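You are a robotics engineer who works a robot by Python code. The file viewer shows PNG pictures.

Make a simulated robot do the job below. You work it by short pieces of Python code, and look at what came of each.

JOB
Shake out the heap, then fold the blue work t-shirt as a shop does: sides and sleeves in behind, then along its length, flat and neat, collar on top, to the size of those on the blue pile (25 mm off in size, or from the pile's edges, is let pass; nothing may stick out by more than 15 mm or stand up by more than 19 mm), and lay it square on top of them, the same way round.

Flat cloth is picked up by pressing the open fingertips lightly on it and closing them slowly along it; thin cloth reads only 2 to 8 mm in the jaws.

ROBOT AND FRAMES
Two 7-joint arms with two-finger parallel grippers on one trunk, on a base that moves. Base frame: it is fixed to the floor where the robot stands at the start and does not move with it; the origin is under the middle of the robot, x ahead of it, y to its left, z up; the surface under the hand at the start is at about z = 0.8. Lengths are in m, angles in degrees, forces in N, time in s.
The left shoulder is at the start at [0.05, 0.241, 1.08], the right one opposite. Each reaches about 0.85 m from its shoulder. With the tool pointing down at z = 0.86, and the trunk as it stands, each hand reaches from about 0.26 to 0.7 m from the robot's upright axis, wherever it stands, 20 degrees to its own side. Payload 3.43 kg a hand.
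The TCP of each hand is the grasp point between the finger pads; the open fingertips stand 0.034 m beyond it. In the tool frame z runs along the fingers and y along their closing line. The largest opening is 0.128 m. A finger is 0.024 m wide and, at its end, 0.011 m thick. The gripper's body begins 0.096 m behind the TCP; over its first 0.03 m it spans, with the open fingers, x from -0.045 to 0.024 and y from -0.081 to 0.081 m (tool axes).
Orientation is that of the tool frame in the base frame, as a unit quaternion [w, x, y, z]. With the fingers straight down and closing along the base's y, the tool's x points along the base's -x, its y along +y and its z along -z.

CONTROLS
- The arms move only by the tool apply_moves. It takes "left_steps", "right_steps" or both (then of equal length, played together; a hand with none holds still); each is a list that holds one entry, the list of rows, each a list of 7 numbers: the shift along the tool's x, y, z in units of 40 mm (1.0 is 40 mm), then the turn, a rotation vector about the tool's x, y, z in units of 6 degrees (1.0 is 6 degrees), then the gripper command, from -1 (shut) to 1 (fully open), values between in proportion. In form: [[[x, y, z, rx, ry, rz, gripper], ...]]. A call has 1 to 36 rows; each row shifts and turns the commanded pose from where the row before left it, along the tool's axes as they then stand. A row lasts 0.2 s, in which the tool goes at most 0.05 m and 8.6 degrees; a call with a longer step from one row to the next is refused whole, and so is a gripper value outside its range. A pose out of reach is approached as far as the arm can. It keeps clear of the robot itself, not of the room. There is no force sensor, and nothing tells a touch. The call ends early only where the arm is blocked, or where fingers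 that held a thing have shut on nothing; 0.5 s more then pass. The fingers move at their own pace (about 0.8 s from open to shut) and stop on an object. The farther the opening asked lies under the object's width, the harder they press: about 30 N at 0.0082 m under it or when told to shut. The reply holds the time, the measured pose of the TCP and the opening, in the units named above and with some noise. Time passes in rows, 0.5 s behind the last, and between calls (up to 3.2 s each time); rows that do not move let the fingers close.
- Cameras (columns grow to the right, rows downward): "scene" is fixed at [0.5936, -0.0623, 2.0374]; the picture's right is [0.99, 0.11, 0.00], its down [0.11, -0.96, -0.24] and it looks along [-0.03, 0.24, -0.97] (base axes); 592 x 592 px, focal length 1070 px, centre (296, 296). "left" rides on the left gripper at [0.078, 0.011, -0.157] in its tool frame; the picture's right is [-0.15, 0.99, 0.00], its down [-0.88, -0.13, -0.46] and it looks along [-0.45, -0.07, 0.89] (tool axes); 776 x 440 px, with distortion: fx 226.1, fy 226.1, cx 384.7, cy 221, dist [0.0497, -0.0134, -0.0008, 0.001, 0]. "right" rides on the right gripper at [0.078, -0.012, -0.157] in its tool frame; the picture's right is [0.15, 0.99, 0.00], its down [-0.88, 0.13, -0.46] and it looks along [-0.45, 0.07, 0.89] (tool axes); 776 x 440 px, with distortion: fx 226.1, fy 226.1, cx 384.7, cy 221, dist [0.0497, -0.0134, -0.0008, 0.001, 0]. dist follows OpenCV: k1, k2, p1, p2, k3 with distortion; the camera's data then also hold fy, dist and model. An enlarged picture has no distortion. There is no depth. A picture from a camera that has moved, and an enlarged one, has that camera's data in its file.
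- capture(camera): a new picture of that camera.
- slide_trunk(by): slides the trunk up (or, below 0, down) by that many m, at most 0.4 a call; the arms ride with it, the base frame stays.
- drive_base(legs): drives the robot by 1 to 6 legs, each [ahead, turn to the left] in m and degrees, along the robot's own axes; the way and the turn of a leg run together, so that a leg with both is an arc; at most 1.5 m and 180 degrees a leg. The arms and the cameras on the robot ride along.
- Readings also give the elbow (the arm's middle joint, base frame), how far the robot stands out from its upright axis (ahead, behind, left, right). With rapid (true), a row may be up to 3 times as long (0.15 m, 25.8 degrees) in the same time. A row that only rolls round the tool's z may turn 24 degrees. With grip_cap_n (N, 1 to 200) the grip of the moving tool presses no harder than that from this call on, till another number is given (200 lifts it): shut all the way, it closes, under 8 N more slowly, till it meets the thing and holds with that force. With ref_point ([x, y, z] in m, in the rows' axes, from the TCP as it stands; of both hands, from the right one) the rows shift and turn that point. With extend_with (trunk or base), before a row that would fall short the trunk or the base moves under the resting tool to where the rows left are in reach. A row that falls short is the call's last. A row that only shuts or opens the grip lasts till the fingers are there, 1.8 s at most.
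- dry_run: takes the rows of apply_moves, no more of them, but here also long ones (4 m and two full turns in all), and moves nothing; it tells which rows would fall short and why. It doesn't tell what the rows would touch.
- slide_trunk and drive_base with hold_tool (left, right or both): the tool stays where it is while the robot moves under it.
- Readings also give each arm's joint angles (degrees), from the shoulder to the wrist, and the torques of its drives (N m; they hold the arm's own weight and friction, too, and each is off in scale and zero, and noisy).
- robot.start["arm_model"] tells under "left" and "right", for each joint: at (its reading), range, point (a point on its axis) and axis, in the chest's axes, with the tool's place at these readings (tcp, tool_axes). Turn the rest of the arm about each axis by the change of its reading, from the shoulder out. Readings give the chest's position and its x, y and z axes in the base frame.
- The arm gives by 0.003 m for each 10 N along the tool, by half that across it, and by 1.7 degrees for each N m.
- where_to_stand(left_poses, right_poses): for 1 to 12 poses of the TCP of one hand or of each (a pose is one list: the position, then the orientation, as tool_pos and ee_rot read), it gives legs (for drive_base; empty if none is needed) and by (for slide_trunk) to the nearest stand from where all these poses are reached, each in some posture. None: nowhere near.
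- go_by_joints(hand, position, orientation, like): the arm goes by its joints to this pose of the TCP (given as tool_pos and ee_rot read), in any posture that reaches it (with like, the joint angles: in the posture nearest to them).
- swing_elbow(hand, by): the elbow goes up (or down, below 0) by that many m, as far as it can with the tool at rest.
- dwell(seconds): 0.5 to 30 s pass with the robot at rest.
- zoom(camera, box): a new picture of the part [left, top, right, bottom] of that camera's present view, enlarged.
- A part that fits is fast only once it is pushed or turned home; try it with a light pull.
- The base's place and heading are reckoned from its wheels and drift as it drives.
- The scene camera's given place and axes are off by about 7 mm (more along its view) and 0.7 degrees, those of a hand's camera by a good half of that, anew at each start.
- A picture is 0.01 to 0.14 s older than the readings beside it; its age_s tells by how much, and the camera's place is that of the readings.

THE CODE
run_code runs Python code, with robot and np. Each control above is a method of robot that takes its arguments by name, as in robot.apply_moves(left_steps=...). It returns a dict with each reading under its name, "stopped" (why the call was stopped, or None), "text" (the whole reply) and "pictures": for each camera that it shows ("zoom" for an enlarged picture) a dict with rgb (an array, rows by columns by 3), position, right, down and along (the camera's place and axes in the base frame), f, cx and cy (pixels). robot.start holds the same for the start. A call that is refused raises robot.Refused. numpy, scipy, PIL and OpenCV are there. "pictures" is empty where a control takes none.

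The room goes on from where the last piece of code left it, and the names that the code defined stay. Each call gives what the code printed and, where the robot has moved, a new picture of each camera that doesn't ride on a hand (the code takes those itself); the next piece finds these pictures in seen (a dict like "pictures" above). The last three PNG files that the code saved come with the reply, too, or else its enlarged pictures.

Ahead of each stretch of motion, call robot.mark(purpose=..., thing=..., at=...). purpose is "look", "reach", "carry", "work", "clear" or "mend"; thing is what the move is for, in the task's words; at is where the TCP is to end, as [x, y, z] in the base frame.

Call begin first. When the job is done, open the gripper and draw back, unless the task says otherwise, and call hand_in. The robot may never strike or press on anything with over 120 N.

Request:
begin()

```text
The code runs in /workdir/runs/start0.
t: 0.0
left_tool_pos: [0.3672, 0.2441, 1.0936]
left_ee_rot: [0.0, -0.001, 1.0, -0.001]
left_finger_gap: 0.1278
left_joint angles: [152.8, 47.1, -122.2, 104.9, 132.2, -98.1, 49.0]
left_joint torques: [11.96, -4.16, 5.19, -4.2, 0.02, 0.02, 0.04]
left_elbow: [0.162, 0.457, 1.274]
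right_tool_pos: [0.4365, -0.0561, 1.0658]
right_ee_rot: [0.0, -0.001, 1.0, 0.0]
right_finger_gap: 0.1278
right_joint angles: [124.3, 18.1, -96.4, 83.3, -58.1, 98.3, -114.3]
right_joint torques: [13.43, 0.48, 5.97, -3.08, -0.01, 0.06, -0.17]
right_elbow: [0.3, -0.319, 1.248]
trunk travel left (down, up): [-0.251, 0.15]
robot x, y, heading: [0.0037, -0.0001, 0.1]
stands out: [0.48, 0.28, 0.53, 0.38]
chest position: [0.0, -0.0001, 1.0802]
chest axes: [[1.0, 0.0, 0.0], [0.0, 1.0, 0.0], [0.0, 0.0, 1.0]]
at 0 s; pictures: scene
```

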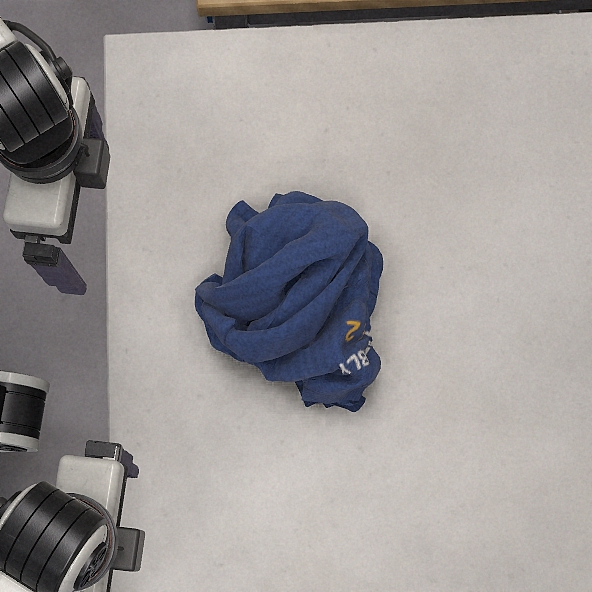

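```python
from PIL import Image
import cv2
print(robot.start.keys())
print(robot.start['text'])
def save(p,name):
    Image.fromarray(np.asarray(p['rgb']).astype(np.uint8)).save(name)
r=robot.capture(camera='left'); pl=r['pictures']['left']; save(pl,'l.png')
r=robot.capture(camera='right'); pr=r['pictures']['right']; save(pr,'r.png')
print({k:v for k,v in pl.items() if k!='rgb'})
print({k:v for k,v in pr.items() if k!='rgb'})
print(robot.start['arm_model'])
print({k:v for k,v in robot.start['pictures']['scene'].items() if k!='rgb'})
```

```text
dict_keys(['stopped', 'text', 't', 'left_tool_pos', 'left_ee_rot', 'left_finger_gap', 'left_joint angles', 'left_joint torques', 'left_elbow', 'right_tool_pos', 'right_ee_rot', 'right_finger_gap', 'right_joint angles', 'right_joint torques', 'right_elbow', 'trunk travel left (down, up)', 'robot x, y, heading', 'stands out', 'chest position', 'chest axes', 'pictures', 'arm_model'])
t: 0.0
left_tool_pos: [0.3672, 0.2441, 1.0936]
left_ee_rot: [0.0, -0.001, 1.0, -0.001]
left_finger_gap: 0.1278
left_joint angles: [152.8, 47.1, -122.2, 104.9, 132.2, -98.1, 49.0]
left_joint torques: [11.96, -4.16, 5.19, -4.2, 0.02, 0.02, 0.04]
left_elbow: [0.162, 0.457, 1.274]
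right_tool_pos: [0.4365, -0.0561, 1.0658]
right_ee_rot: [0.0, -0.001, 1.0, 0.0]
right_finger_gap: 0.1278
right_joint angles: [124.3, 18.1, -96.4, 83.3, -58.1, 98.3, -114.3]
right_joint torques: [13.43, 0.48, 5.97, -3.08, -0.01, 0.06, -0.17]
right_elbow: [0.3, -0.319, 1.248]
trunk travel left (down, up): [-0.251, 0.15]
robot x, y, heading: [0.0037, -0.0001, 0.1]
stands out: [0.48, 0.28, 0.53, 0.38]
chest position: [0.0, -0.0001, 1.0802]
chest axes: [[1.0, 0.0, 0.0], [0.0, 1.0, 0.0], [0.0, 0.0, 1.0]]
{'position': array([0.2904, 0.256 , 1.2505]), 'right': array([1.431e-01, 9.897e-01, 6.000e-04]), 'down': array([ 0.8811, -0.1277,  0.4554]), 'along': array([ 0.4508, -0.0645, -0.8903]), 'f': 226.1, 'cx': 384.7, 'cy': 221.0, 'fy': 226.1, 'dist': array([ 0.0497, -0.0134, -0.0008,  0.001 ,  0.    ]), 'model': 'radial', 'age_s': 0.028}
{'position': array([ 0.3592, -0.0671,  1.2221]), 'right': array([-0.1483,  0.989 ,  0.0026]), 'down': array([0.8807, 0.1309, 0.4552]), 'along': array([ 0.45  ,  0.0698, -0.8904]), 'f': 226.1, 'cx': 384.7, 'cy': 221.0, 'fy': 226.1, 'dist': array([ 0.0497, -0.0134, -0.0008,  0.001 ,  0.    ]), 'model': 'radial', 'age_s': 0.04}
{'left': {'at': [152.79, 47.09, -122.22, 104.92, 132.17, -98.05, 48.97], 'range': [[-66.0, 170.0], [-23.0, 147.0], [-147.0, 147.0], [2.0, 144.0], [-164.0, 164.0], [-115.0, 115.0], [-172.0, 172.0]], 'point': [[0.05, 0.1768, 0.0], [0.05, 0.2412, 0.0], [0.079, 0.3093, 0.0563], [0.1617, 0.4567, 0.1939], [0.2341, 0.3963, 0.2207], [0.3671, 0.2443, 0.2495], [0.3671, 0.2443, 0.1945]], 'axis': [[0.0, -1.0, 0.0], [-0.8893, 0.0, 0.4572], [-0.3113, -0.7324, -0.6055], [0.5739, 0.363, -0.7341], [-0.6518, 0.7451, -0.1411], [-0.7527, -0.6584, 0.0006], [-0.0002, 0.0012, 1.0]], 'slides': [False, False, False, False, False, False, False], 'tcp': [0.3672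, 0.2441, 0.0135], 'tool_axes': [[-1.0, -0.0025, -0.0002], [-0.0025, 1.0, -0.0012], [0.0002, -0.0012, -1.0]]}, 'right': {'at': [124.33, 18.09, -96.36, 83.31, -58.08, 98.27, -114.33], 'range': [[-66.0, 170.0], [-23.0, 147.0], [-147.0, 147.0], [2.0, 144.0], [-164.0, 164.0], [-115.0, 115.0], [-172.0, 172.0]], 'point': [[0.05, -0.1767, 0.0], [0.05, -0.2411, 0.0], [0.123, -0.27, 0.0499], [0.2997, -0.3185, 0.1678], [0.3536, -0.2403, 0.1922], [0.4365, -0.0563, 0.2216], [0.4365, -0.0562, 0.1666]], 'axis': [[0.0, -1.0, 0.0], [0.564, 0.0, -0.8258], [0.7849, -0.3106, 0.5361], [-0.5321, 0.1054, 0.8401], [0.4067, 0.9021, 0.1445], [-0.9116, 0.411, 0.0005], [-0.0002, 0.0008, -1.0]], 'slides': [False, False, False, False, False, False, False], 'tcp': [0.4365, -0.0561, -0.0144], 'tool_axes': [[-1.0, -0.0011, 0.0002], [-0.0011, 1.0, 0.0008], [-0.0002, 0.0008, -1.0]]}}
{'position': array([ 0.5936, -0.0623,  2.0374]), 'right': array([0.9934, 0.1148, 0.    ]), 'down': array([ 0.1115, -0.9646, -0.2391]), 'along': array([-0.0274,  0.2375, -0.971 ]), 'f': 1069.9, 'cx': 296.0, 'cy': 296.0, 'age_s': 0.097}
at 0 s; pictures: l.png, r.png
```

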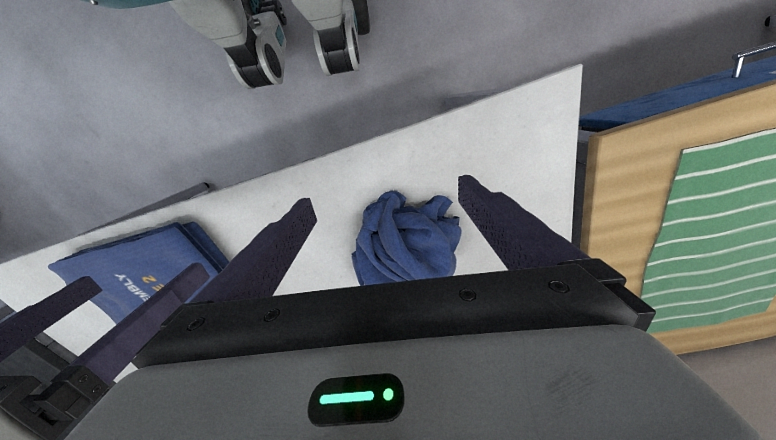

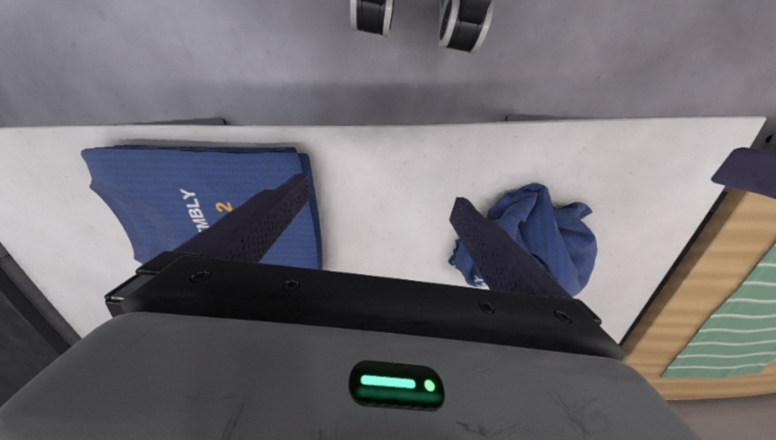

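```python
from scipy.spatial.transform import Rotation as Rot
def proj(p,P):
    P=np.asarray(P,float); d=P-p['position']
    x=d@p['right']; y=d@p['down']; z=d@p['along']
    z=np.where(z<1e-3,np.nan,z)
    a=x/z; b=y/z
    if 'dist' in p and p['dist'] is not None:
        k1,k2,p1,p2,k3=p['dist']; r2=a*a+b*b
        s=1+k1*r2+k2*r2*r2+k3*r2**3
        a2=a*s+2*p1*a*b+p2*(r2+2*a*a); b2=b*s+p1*(r2+2*b*b)+2*p2*a*b
        a=np.where(r2<4.5,a2,np.nan); b=np.where(r2<4.5,b2,np.nan)
    return np.stack([p['f']*a+p['cx'], p.get('fy',p['f'])*b+p['cy']],-1)
def ray(p,u,v):
    a=(u-p['cx'])/p['f']; b=(v-p['cy'])/p.get('fy',p['f'])
    if 'dist' in p and p['dist'] is not None:
        k1,k2,p1,p2,k3=p['dist']; x,y=a,b
        for i in range(50):
            r2=x*x+y*y; s=1+k1*r2+k2*r2*r2
            x,y=(a-2*p1*x*y-p2*(r2+2*x*x))/s,(b-p1*(r2+2*y*y)-2*p2*x*y)/s
        a,b=x,y
    d=a*p['right']+b*p['down']+p['along']
    return d/np.linalg.norm(d)
def hit(p,u,v,z=0.8):
    d=ray(p,u,v); return p['position']+d*(z-p['position'][2])/d[2]
def ortho(p,x0,x1,y0,y1,z=0.8,s=1000,grid=0.05,name=None):
    # picture: up = +x, left = +y
    H=int(round((x1-x0)*s)); W=int(round((y1-y0)*s))
    X=x1-(np.arange(H)+.5)/s; Y=y1-(np.arange(W)+.5)/s
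    XX,YY=np.meshgrid(X,Y,indexing='ij')
    uv=np.nan_to_num(proj(p,np.stack([XX,YY,np.full_like(XX,z)],-1)),nan=-10).astype(np.float32)
    im=cv2.remap(np.asarray(p['rgb']).astype(np.uint8),uv[...,0],uv[...,1],cv2.INTER_CUBIC)
    if grid:
        o=im.copy()
        for gx in np.arange(np.ceil(x0/grid)*grid,x1,grid):
            r=int((x1-gx)*s); cv2.line(o,(0,r),(W,r),(255,255,0),1)
        for gy in np.arange(np.ceil(y0/grid)*grid,y1,grid):
            c=int((y1-gy)*s); cv2.line(o,(c,0),(c,H),(255,255,0),1)
        im=cv2.addWeighted(im,.75,o,.25,0)
        for gx in np.arange(np.ceil(x0/grid)*grid,x1,grid):
            cv2.putText(im,'%.2f'%gx,(2,int((x1-gx)*s)-2),0,.38,(255,0,0),1)
        for gy in np.arange(np.ceil(y0/grid)*grid,y1,grid):
            cv2.putText(im,'%.2f'%gy,(int((y1-gy)*s)+1,12),0,.33,(255,0,0),1)
    if name: Image.fromarray(im).save(name)
    return im
ps=robot.start['pictures']['scene']
ortho(ps,0.2,1.1,-0.7,0.75,s=800,name='a.png')
ortho(pr,0.2,1.1,-0.9,0.75,s=800,name='b.png')
ortho(pl,0.2,1.1,-0.9,0.75,s=800,name='c.png');
```

```text
at 0 s; pictures: a.png, b.png, c.png
```

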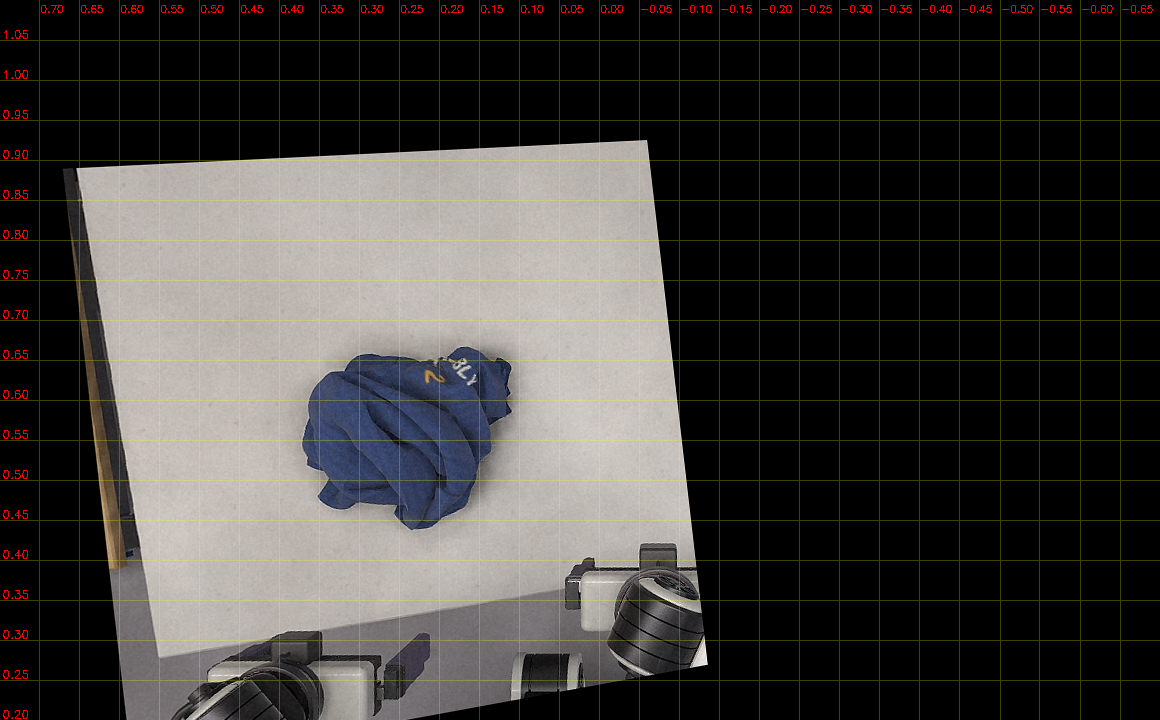

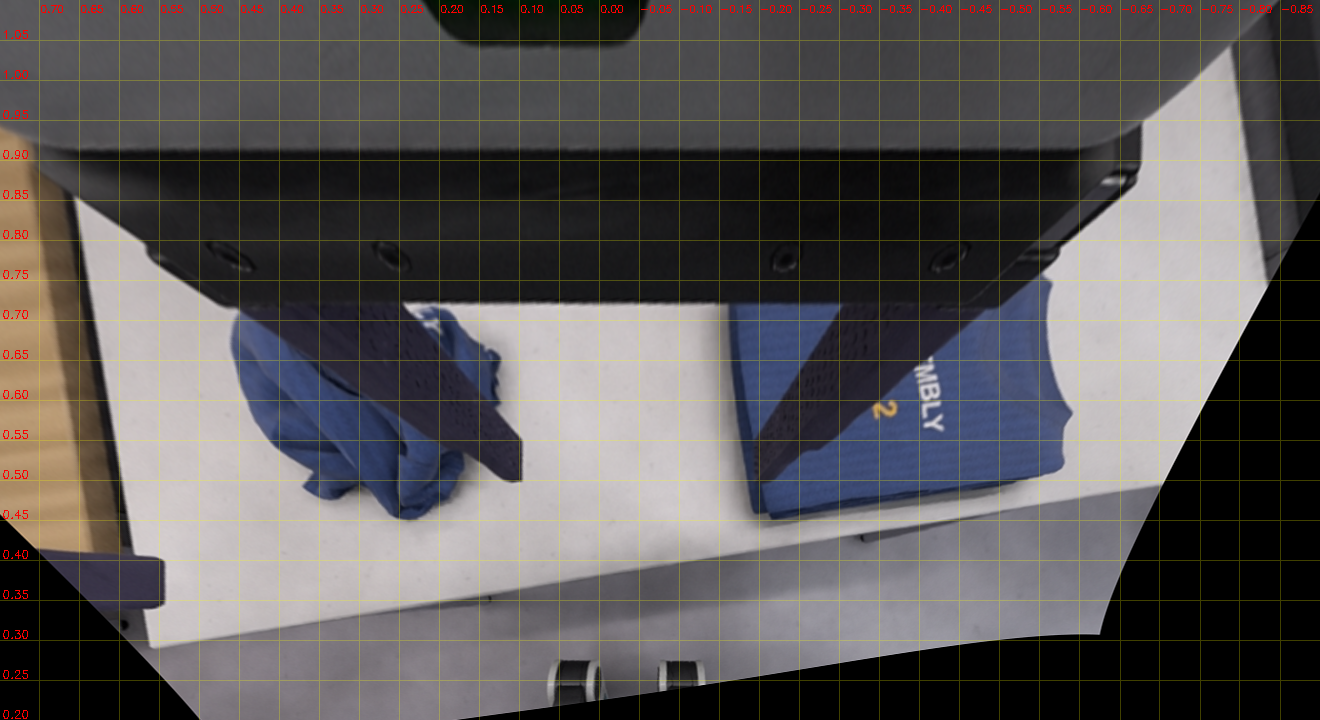

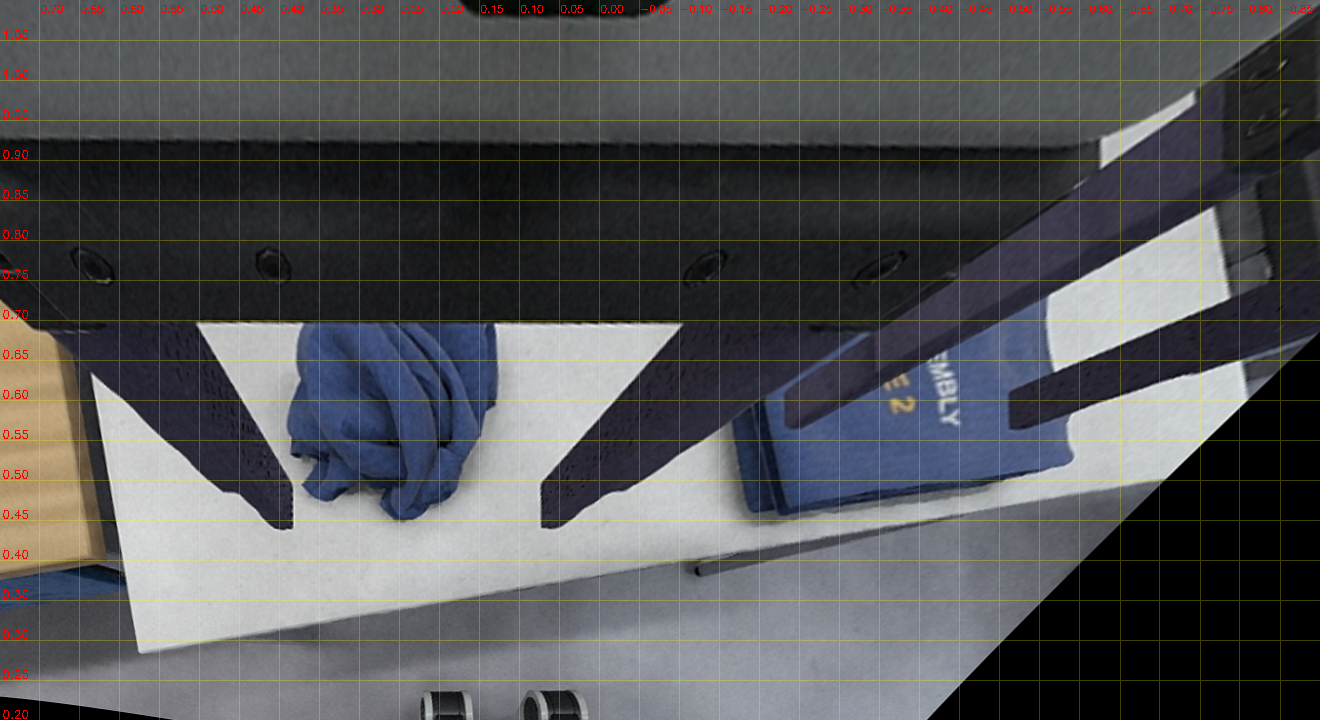

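```python
r=robot.zoom(camera='scene',box=[180,175,420,415]); z1=r['pictures']['zoom']; save(z1,'a.png'); print(z1['rgb'].shape,{k:v for k,v in z1.items() if k!='rgb'})
r=robot.zoom(camera='right',box=[60,110,360,310]); z2=r['pictures']['zoom']; save(z2,'b.png'); print(z2['rgb'].shape,{k:v for k,v in z2.items() if k!='rgb'})
r=robot.zoom(camera='left',box=[330,165,490,305]); z3=r['pictures']['zoom']; save(z3,'c.png'); print(z3['rgb'].shape)
```

```text
(592, 592, 3) {'position': array([ 0.5936, -0.0623,  2.0374]), 'right': array([0.9934, 0.1148, 0.    ]), 'down': array([ 0.1115, -0.9646, -0.2391]), 'along': array([-0.0274,  0.2375, -0.971 ]), 'f': 2639.1, 'cx': 286.1, 'cy': 298.5, 'age_s': 0.097}
(443, 776, 3) {'position': array([ 0.3592, -0.0671,  1.2221]), 'right': array([-0.1483,  0.989 ,  0.0026]), 'down': array([0.8807, 0.1309, 0.4552]), 'along': array([ 0.45  ,  0.0698, -0.8904]), 'f': 505.3, 'cx': 763.8, 'cy': 244.8, 'age_s': 0.04}
(443, 776, 3)
at 0 s; pictures: a.png, b.png, c.png
```

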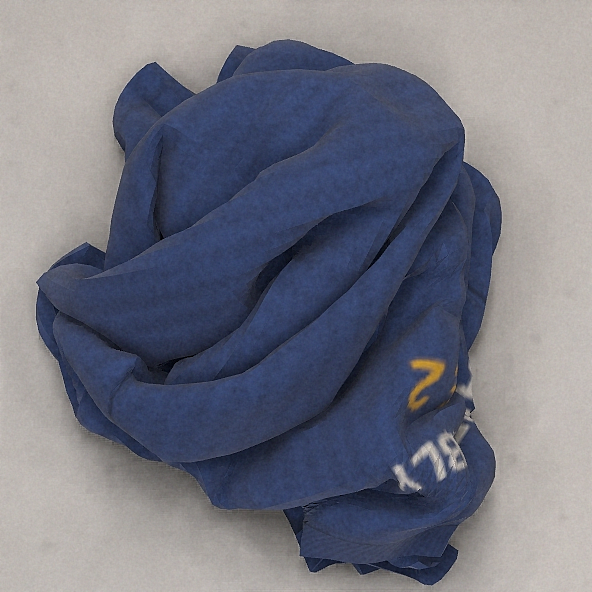

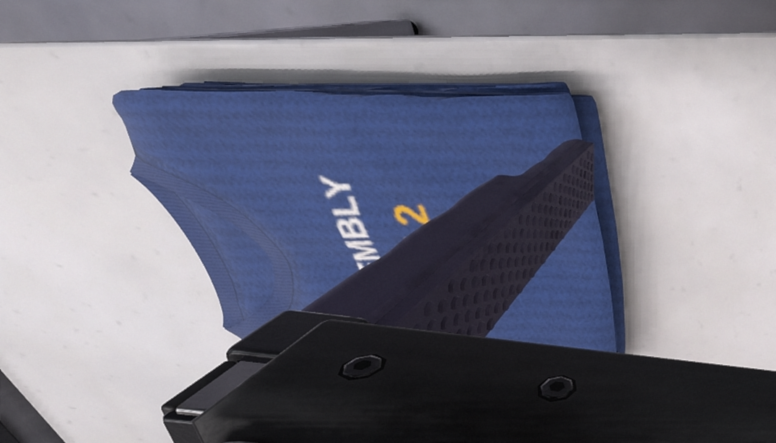

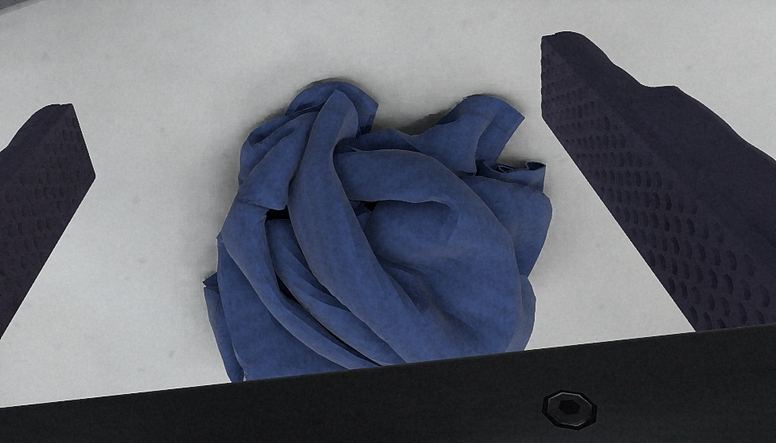

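```python
def bright(p,g=0.6,sc=1.5):
    im=np.asarray(p['rgb']).astype(float)/255
    im=(np.clip(im*1.25,0,1)**g*255).astype(np.uint8)
    return cv2.resize(im,None,fx=sc,fy=sc,interpolation=cv2.INTER_CUBIC)
def zz(cam,box,name,g=0.75,sc=1.5):
    r=robot.zoom(camera=cam,box=[int(b) for b in box]); z=r['pictures']['zoom']
    Image.fromarray(bright(z,g,sc)).save(name); return z
z4=zz('scene',[285,315,390,420],'a.png')
z5=zz('scene',[190,250,310,370],'b.png')
z6=zz('left',[30,200,250,350],'c.png')
```

```text
at 0 s; pictures: a.png, b.png, c.png
```

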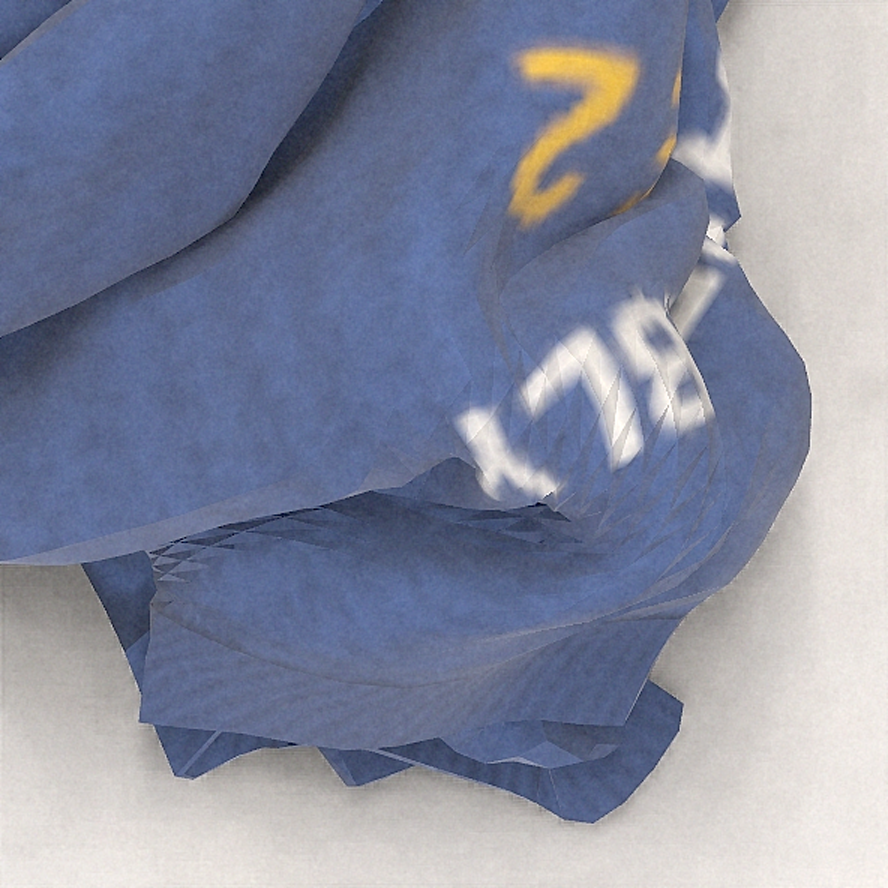

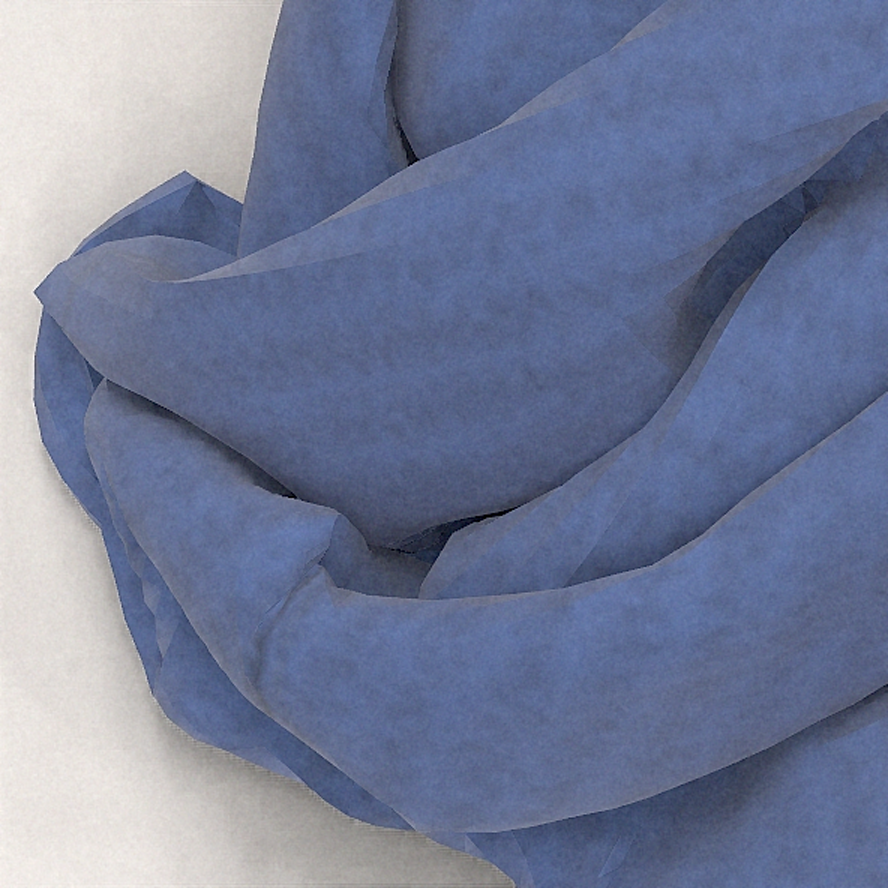

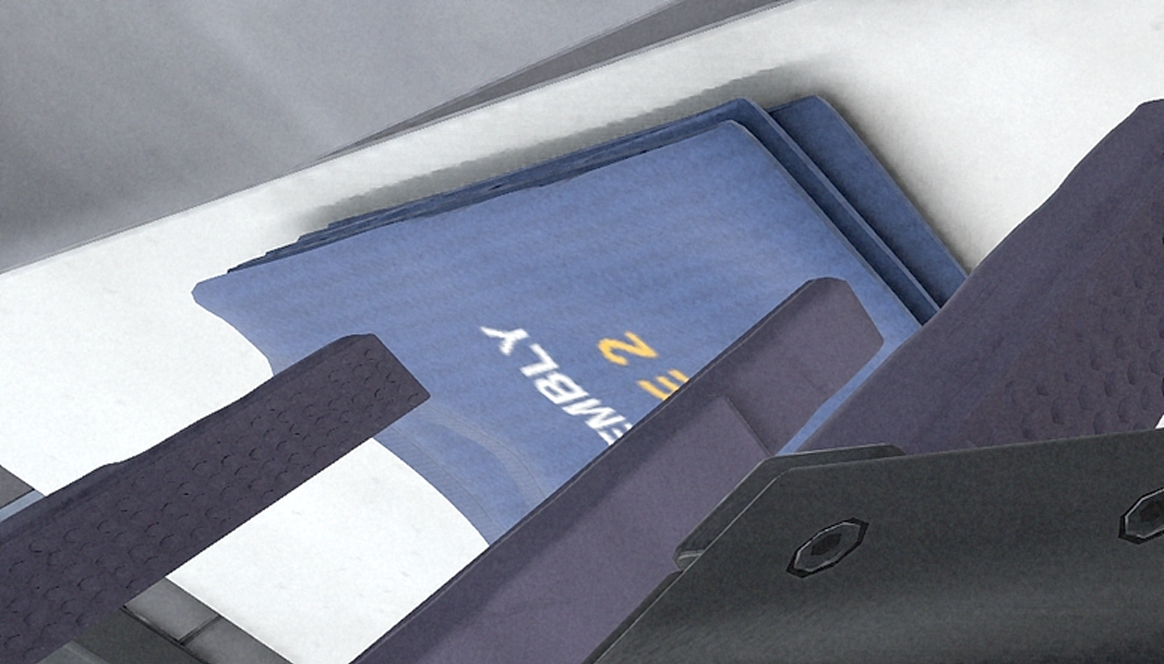

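```python
def tri(*obs):
    A=np.zeros((3,3)); b=np.zeros(3); R=[]
    for p,u,v in obs:
        d=ray(p,u,v); M=np.eye(3)-np.outer(d,d); A+=M; b+=M@p['position']; R.append((M,p['position']))
    X=np.linalg.solve(A,b)
    return np.round(X,4),[round(float(np.linalg.norm(M@(X-o))),4) for M,o in R]
print('table corner',tri((ps,104,35),(pl,582,65),(pr,766,117)), tri((pl,582,65),(pr,766,117)))
print('pile fold corner',tri((z2,570,95),(z6,735/1.5,121/1.5)))
print('pile shoulder',tri((z2,113,97),(z6,192/1.5,292/1.5)))
print('pile Y',tri((z2,320,177),(z6,482/1.5,328/1.5)))
print('pile low corner',tri((z2,594,97),(z6,818/1.5,97/1.5)))
print('heap tip',tri((z1,37,282),(z3,336,89)))
print('heap sleeve tip',tri((z1,156,62),(z3,524,117)))
print('heap tip2',tri((z1,237,45),(z3,545,164)))
print('heap tip3',tri((z1,136,358),(z3,284,209)))
print('heap tip4',tri((z1,301,556),(z3,204,282)))
for u,v in [(140,720),(625,725),(185,778),(595,820),(680,705),(150,550)]:
    print(hit(z4,u/1.5,v/1.5,0.83))
```

```text
table corner (array([0.2857, 0.5533, 0.8117]), [0.0093, 0.0122, 0.0075]) (array([0.2859, 0.5915, 0.7794]), [0.0003, 0.0003])
pile fold corner (array([ 0.4531, -0.1985,  0.8345]), [0.0011, 0.0011])
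pile shoulder (array([ 0.5128, -0.5564,  0.8175]), [0.0025, 0.0025])
pile Y (array([ 0.5516, -0.4047,  0.8278]), [0.0013, 0.0013])
pile low corner (array([ 0.4612, -0.192 ,  0.7961]), [0.0013, 0.0013])
heap tip (array([0.4448, 0.2409, 0.8159]), [0.0109, 0.0109])
heap sleeve tip (array([0.4837, 0.358 , 0.8169]), [0.0107, 0.0107])
heap tip2 (array([0.5213, 0.3721, 0.8146]), [0.0108, 0.0108])
heap tip3 (array([0.5006, 0.1996, 0.8624]), [0.0111, 0.0111])
heap tip4 (array([0.5853, 0.1248, 0.8064]), [0.0101, 0.0101])
[0.57977135 0.11282538 0.83      ]
[0.64450188 0.11962648 0.83      ]
[0.58664961 0.10575101 0.83      ]
[0.64180242 0.10644131 0.83      ]
[0.65156532 0.12316118 0.83      ]
[0.57849238 0.13588298 0.83      ]
at 0 s; pictures: none, as the robot has not moved
```

```python
print('knee L',tri((pl,340,52),(pr,466,28),(ps,22,412)))
print('knee R',tri((pl,257,65),(pr,372,15)))
zz('left',[60,0,400,130],'a.png'); zz('right',[300,0,560,130],'b.png'); zz('scene',[0,330,150,480],'c.png',sc=1);
print(robot.start['stands out'])
```

```text
knee L (array([0.1329, 0.1306, 0.3501]), [0.0067, 0.0123, 0.0179])
knee R (array([ 0.1344, -0.1367,  0.3466]), [0.0086, 0.0086])
[0.48, 0.28, 0.53, 0.38]
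at 0 s; pictures: a.png, b.png, c.png
```

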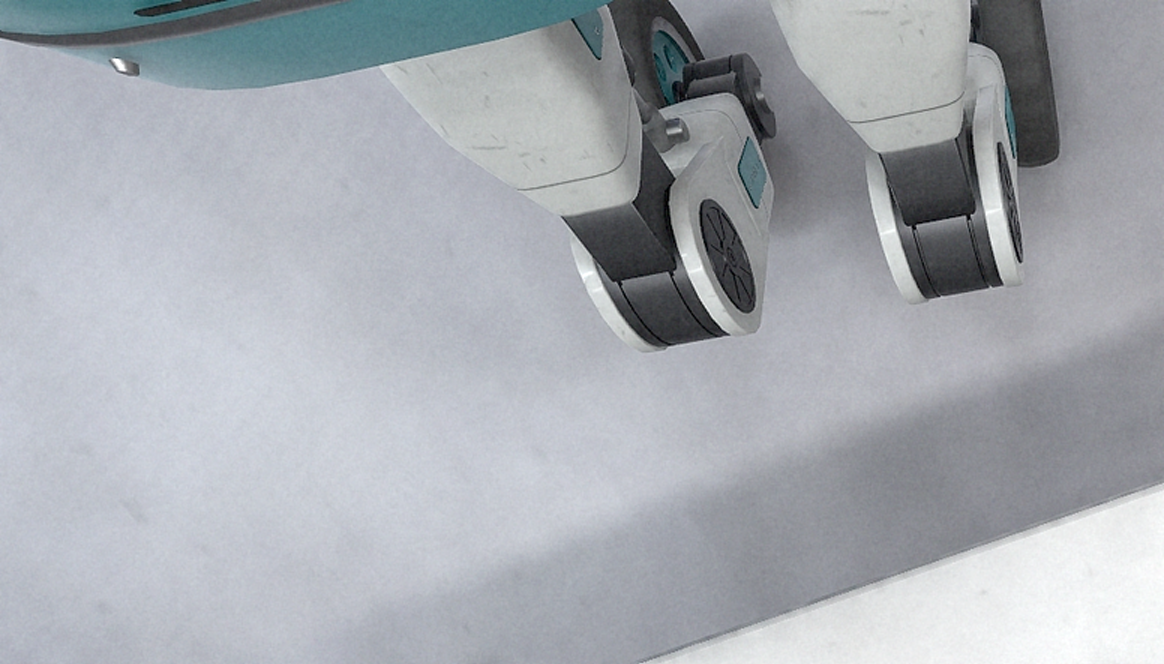

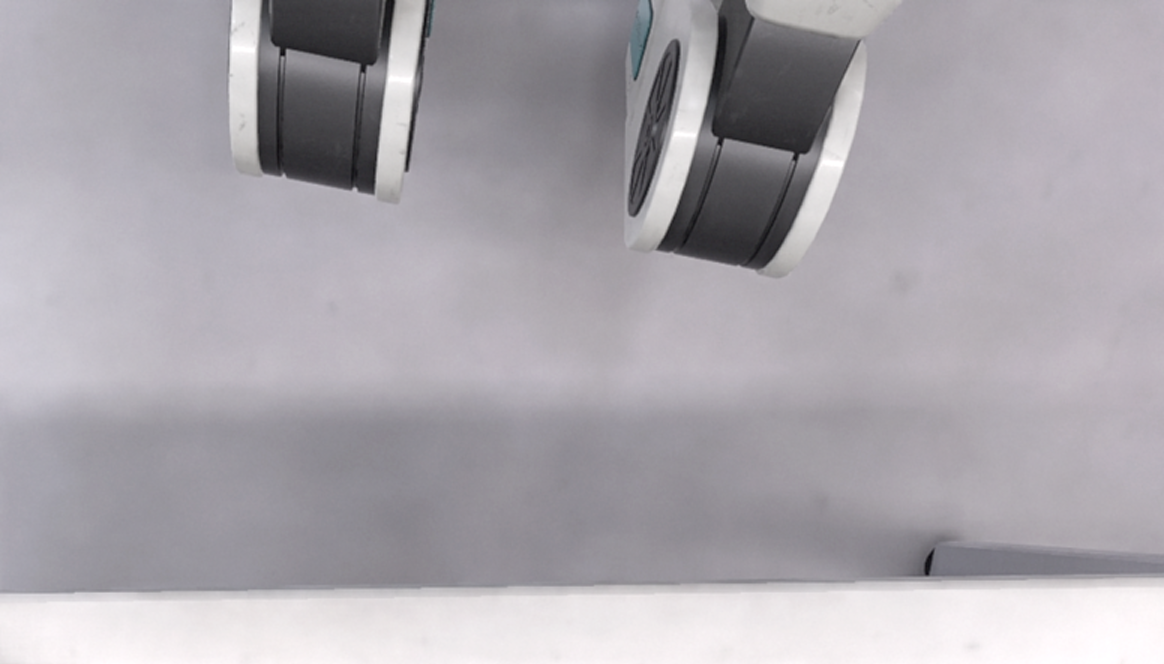

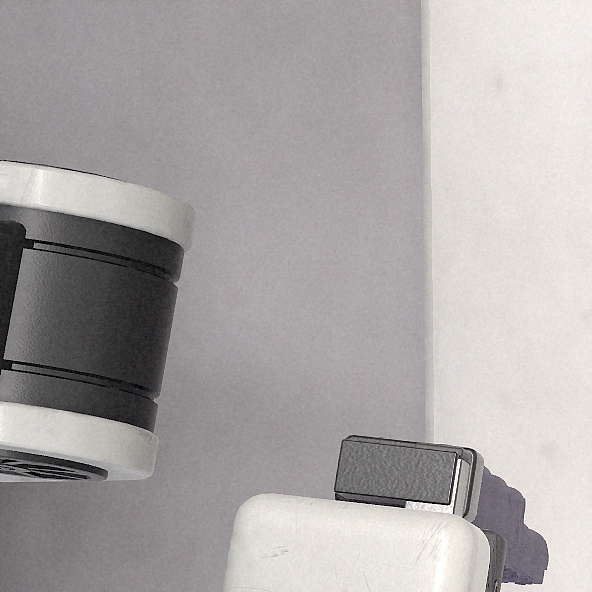

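```python
from scipy.optimize import least_squares
from scipy.spatial.transform import Slerp
AM=robot.start['arm_model']
def fk(h,q,full=False):
    m=AM[h]; R=np.eye(3); t=np.zeros(3); pts=[]
    for i in range(7):
        a=np.array(m['axis'][i]); a=a/np.linalg.norm(a); p=np.array(m['point'][i])
        pts.append(R@p+t)
        Ri=Rot.from_rotvec(a*np.radians(q[i]-m['at'][i])).as_matrix(); ti=p-Ri@p
        t=R@ti+t; R=R@Ri
    P=R@np.array(m['tcp'])+t; RR=R@np.array(m['tool_axes']).T
    return (P,RR,pts) if full else (P,RR)
def ik(h,P,R,q0,w=0.002):
    rg=np.array(AM[h]['range']); q0=np.clip(np.array(q0,float),rg[:,0]+2.1,rg[:,1]-2.1)
    def f(q):
        p,r=fk(h,q); return np.r_[(p-P)*100,Rot.from_matrix(R.T@r).as_rotvec()*30,(q-q0)*w]
    s=least_squares(f,q0,bounds=(rg[:,0]+2,rg[:,1]-2),max_nfev=60)
    p,r=fk(h,s.x); return s.x,np.linalg.norm(p-P),np.degrees(np.linalg.norm(Rot.from_matrix(R.T@r).as_rotvec()))
R0=np.diag([-1.,1,-1])
def ori(yaw=0,pitch=0,roll=0):
    # pitch>0: fingers point ahead; roll>0: fingers point left; yaw about z, applied last
    return (Rot.from_euler('z',yaw,degrees=True)*Rot.from_euler('x',roll,degrees=True)*Rot.from_euler('y',-pitch,degrees=True)).as_matrix()@R0
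print(ori(0,30)[:,2],ori(0,0,30)[:,2])
ql=robot.start['left_joint angles']; qr=robot.start['right_joint angles']
for ch in (1.08,0.98):
  for pitch in (0,30,45,60):
    out=[]
    for x in (0.25,0.3,0.4,0.5,0.6,0.7,0.75,0.8,0.85):
        q,e,a=ik('left',np.array([x,0.33,0.825-ch]),ori(0,pitch),ql)
        out.append('%.2f:%s'%(x,'ok' if e<0.003 and a<1 else '%.0f/%.0f'%(e*1000,a)))
    print(ch,pitch,out)
# table edge
for p,pts in ((pr,[(0,127),(200,126),(400,124),(600,119),(766,117)]),(pl,[(0,262),(200,194),(400,127),(582,65)]),(ps,[(104,35),(106,300),(108,430)])):
    E=np.array([hit(p,u,v,0.795) for u,v in pts]); k=np.polyfit(E[:,1],E[:,0],1); print(np.round(E[:,:2],3).tolist(),np.degrees(np.arctan(-k[0])),k[1])
```

```text
[ 0.5        0.        -0.8660254] [ 0.         0.5       -0.8660254]
1.08 0 ['0.25:11/2', '0.30:ok', '0.40:ok', '0.50:ok', '0.60:ok', '0.70:28/4', '0.75:59/9', '0.80:91/13', '0.85:123/17']
1.08 30 ['0.25:71/10', '0.30:49/6', '0.40:ok', '0.50:ok', '0.60:ok', '0.70:ok', '0.75:ok', '0.80:21/2', '0.85:57/6']
1.08 45 ['0.25:72/10', '0.30:65/8', '0.40:13/1', '0.50:ok', '0.60:ok', '0.70:ok', '0.75:ok', '0.80:ok', '0.85:28/2']
1.08 60 ['0.25:47/7', '0.30:46/6', '0.40:16/1', '0.50:ok', '0.60:ok', '0.70:ok', '0.75:ok', '0.80:ok', '0.85:6/0']
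0.98 0 ['0.25:ok', '0.30:ok', '0.40:ok', '0.50:ok', '0.60:ok', '0.70:31/5', '0.75:61/9', '0.80:92/14', '0.85:124/18']
0.98 30 ['0.25:66/10', '0.30:43/7', '0.40:ok', '0.50:ok', '0.60:ok', '0.70:ok', '0.75:ok', '0.80:19/3', '0.85:54/7']
0.98 45 ['0.25:87/13', '0.30:72/11', '0.40:23/3', '0.50:ok', '0.60:ok', '0.70:ok', '0.75:ok', '0.80:ok', '0.85:22/2']
0.98 60 ['0.25:92/13', '0.30:84/12', '0.40:49/5', '0.50:ok', '0.60:ok', '0.70:ok', '0.75:ok', '0.80:ok', '0.85:ok']
[[0.495, -0.71], [0.442, -0.372], [0.385, -0.035], [0.333, 0.294], [0.289, 0.568]] 9.187292726584255 0.38044355639769434
[[0.499, -0.712], [0.404, -0.149], [0.332, 0.279], [0.286, 0.58]] 9.413723028563814 0.3799069484740113
[[0.277, 0.553], [0.334, 0.211], [0.36, 0.057]] 9.555593220271346 0.3695744060243263
at 0 s; pictures: none, as the robot has not moved
```

```python
TH=9.3
U=np.array([np.cos(np.radians(TH)),np.sin(np.radians(TH)),0]); V=np.array([-U[1],U[0],0]); C0=np.array([0.287,0.572,0])
def W(u,v,z): return C0+u*U+v*V+np.array([0,0,z])
def Tb(P): d=np.asarray(P)-C0; return np.stack([d@U,d@V,d[...,2]],-1)
S=W(-0.265,-0.40,0); d=S[:2]-np.array([0.0037,0]); a=np.degrees(np.arctan2(d[1],d[0])); print(S,a,np.linalg.norm(d))
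robot.mark(purpose='reach',thing='blue work t-shirt',at=[0.61,0.12,0.85])
st=robot.drive_base(legs=[[0,float(a-0.1)],[float(np.linalg.norm(d)),0],[0,float(TH-a)]])
print(st['text'])
```

```text
[0.09012476 0.1344327  0.        ] 57.263645366019915 0.1598167413591269
t: 6.2
left_tool_pos: [0.4158, 0.4372, 1.0933]
left_ee_rot: [0.0, -0.077, 0.997, -0.001]
left_finger_gap: 0.1278
left_joint angles: [152.7, 47.2, -122.1, 105.0, 132.0, -98.1, 49.0]
left_joint torques: [12.44, -3.7, 5.22, -3.95, 0.04, 0.08, 0.06]
left_elbow: [0.181, 0.617, 1.273]
right_tool_pos: [0.5297, 0.1505, 1.0657]
right_ee_rot: [0.0, -0.076, 0.997, 0.001]
right_finger_gap: 0.1278
right_joint angles: [124.2, 18.1, -96.3, 83.3, -58.2, 98.3, -114.3]
right_joint torques: [13.18, 0.48, 6.45, -3.37, -0.02, 0.11, -0.12]
right_elbow: [0.434, -0.13, 1.248]
trunk travel left (down, up): [-0.251, 0.15]
robot x, y, heading: [0.092, 0.1434, 8.7]
stands out: [0.48, 0.28, 0.53, 0.38]
chest position: [0.0894, 0.1405, 1.0802]
chest axes: [[0.9887, 0.1499, 0.0], [-0.1499, 0.9887, -0.0001], [0.0, 0.0001, 1.0]]
at 6 s; pictures: scene
```

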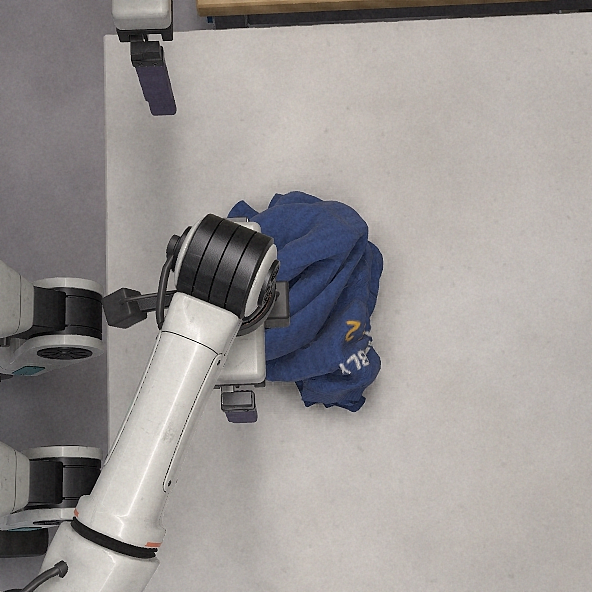

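```python
def cap(c): return robot.capture(camera=c)['pictures'][c]
pl1=cap('left'); pr1=cap('right'); ps1=cap('scene'); save(pl1,'a.png'); save(pr1,'b.png')
z7=zz('scene',[110,40,210,140],'c.png',sc=1)
def Q2R(q): return Rot.from_quat([q[1],q[2],q[3],q[0]]).as_matrix()
def pose(st,h): return np.array(st[h+'_tool_pos'],float),Q2R(st[h+'_ee_rot'])
P,R=pose(st,'left')
for x in (-.012,.012):
    for y in (-.064,-.075):
        X=P+R@np.array([x,y,.034]); print(x,y,proj(ps1,X),proj(z7,X),proj(pl1,X))
```

```text
-0.012 -0.064 [190.02022054  87.56665801] [473.71040361 281.59565554] [318.85012458 222.36648761]
-0.012 -0.075 [190.19018733  97.85910455] [474.71658985 342.52590009] [307.51967536 223.8843292 ]
0.012 -0.064 [165.73860344  88.44155796] [329.96568147 286.77497489] [311.34490195 198.90865785]
0.012 -0.075 [165.84763889  98.73843534] [330.61116033 347.73144957] [299.40790875 200.55532142]
at 6 s; pictures: a.png, b.png, c.png
```

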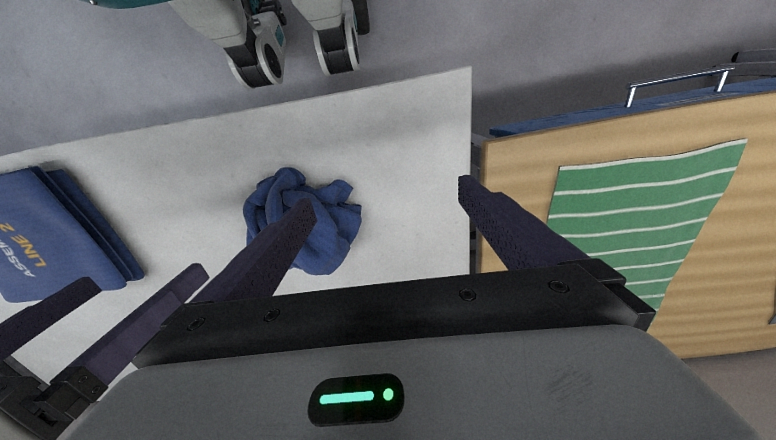

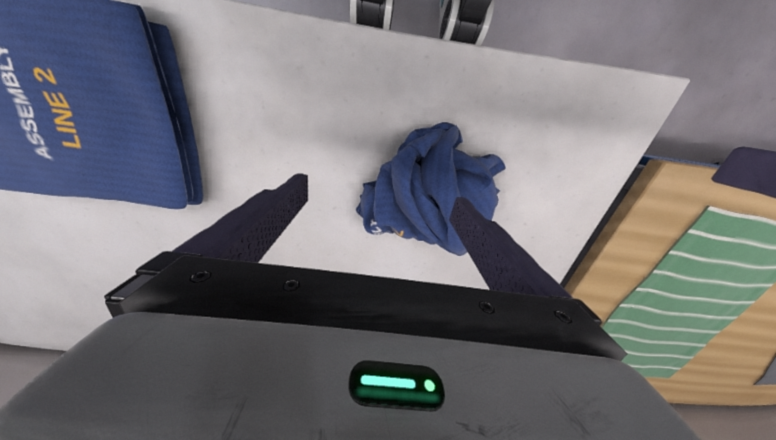

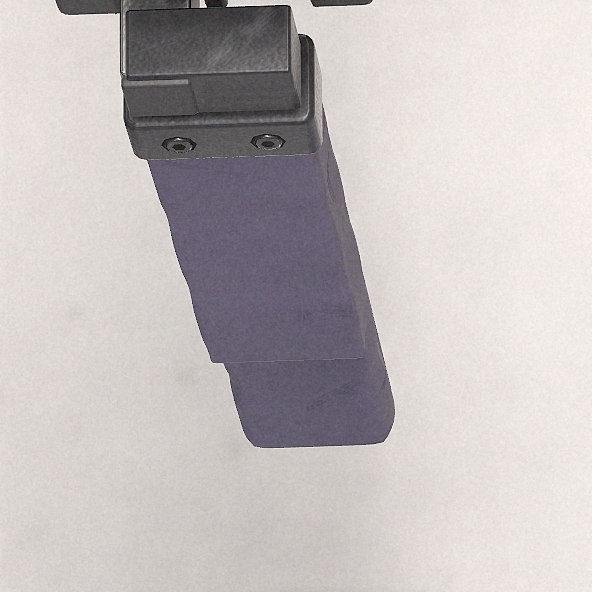

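```python
z8=zz('right',[345,110,515,265],'a.png')
z9=zz('left',[225,155,375,285],'b.png')
z10=zz('right',[0,0,260,240],'c.png')
```

```text
at 6 s; pictures: a.png, b.png, c.png
```

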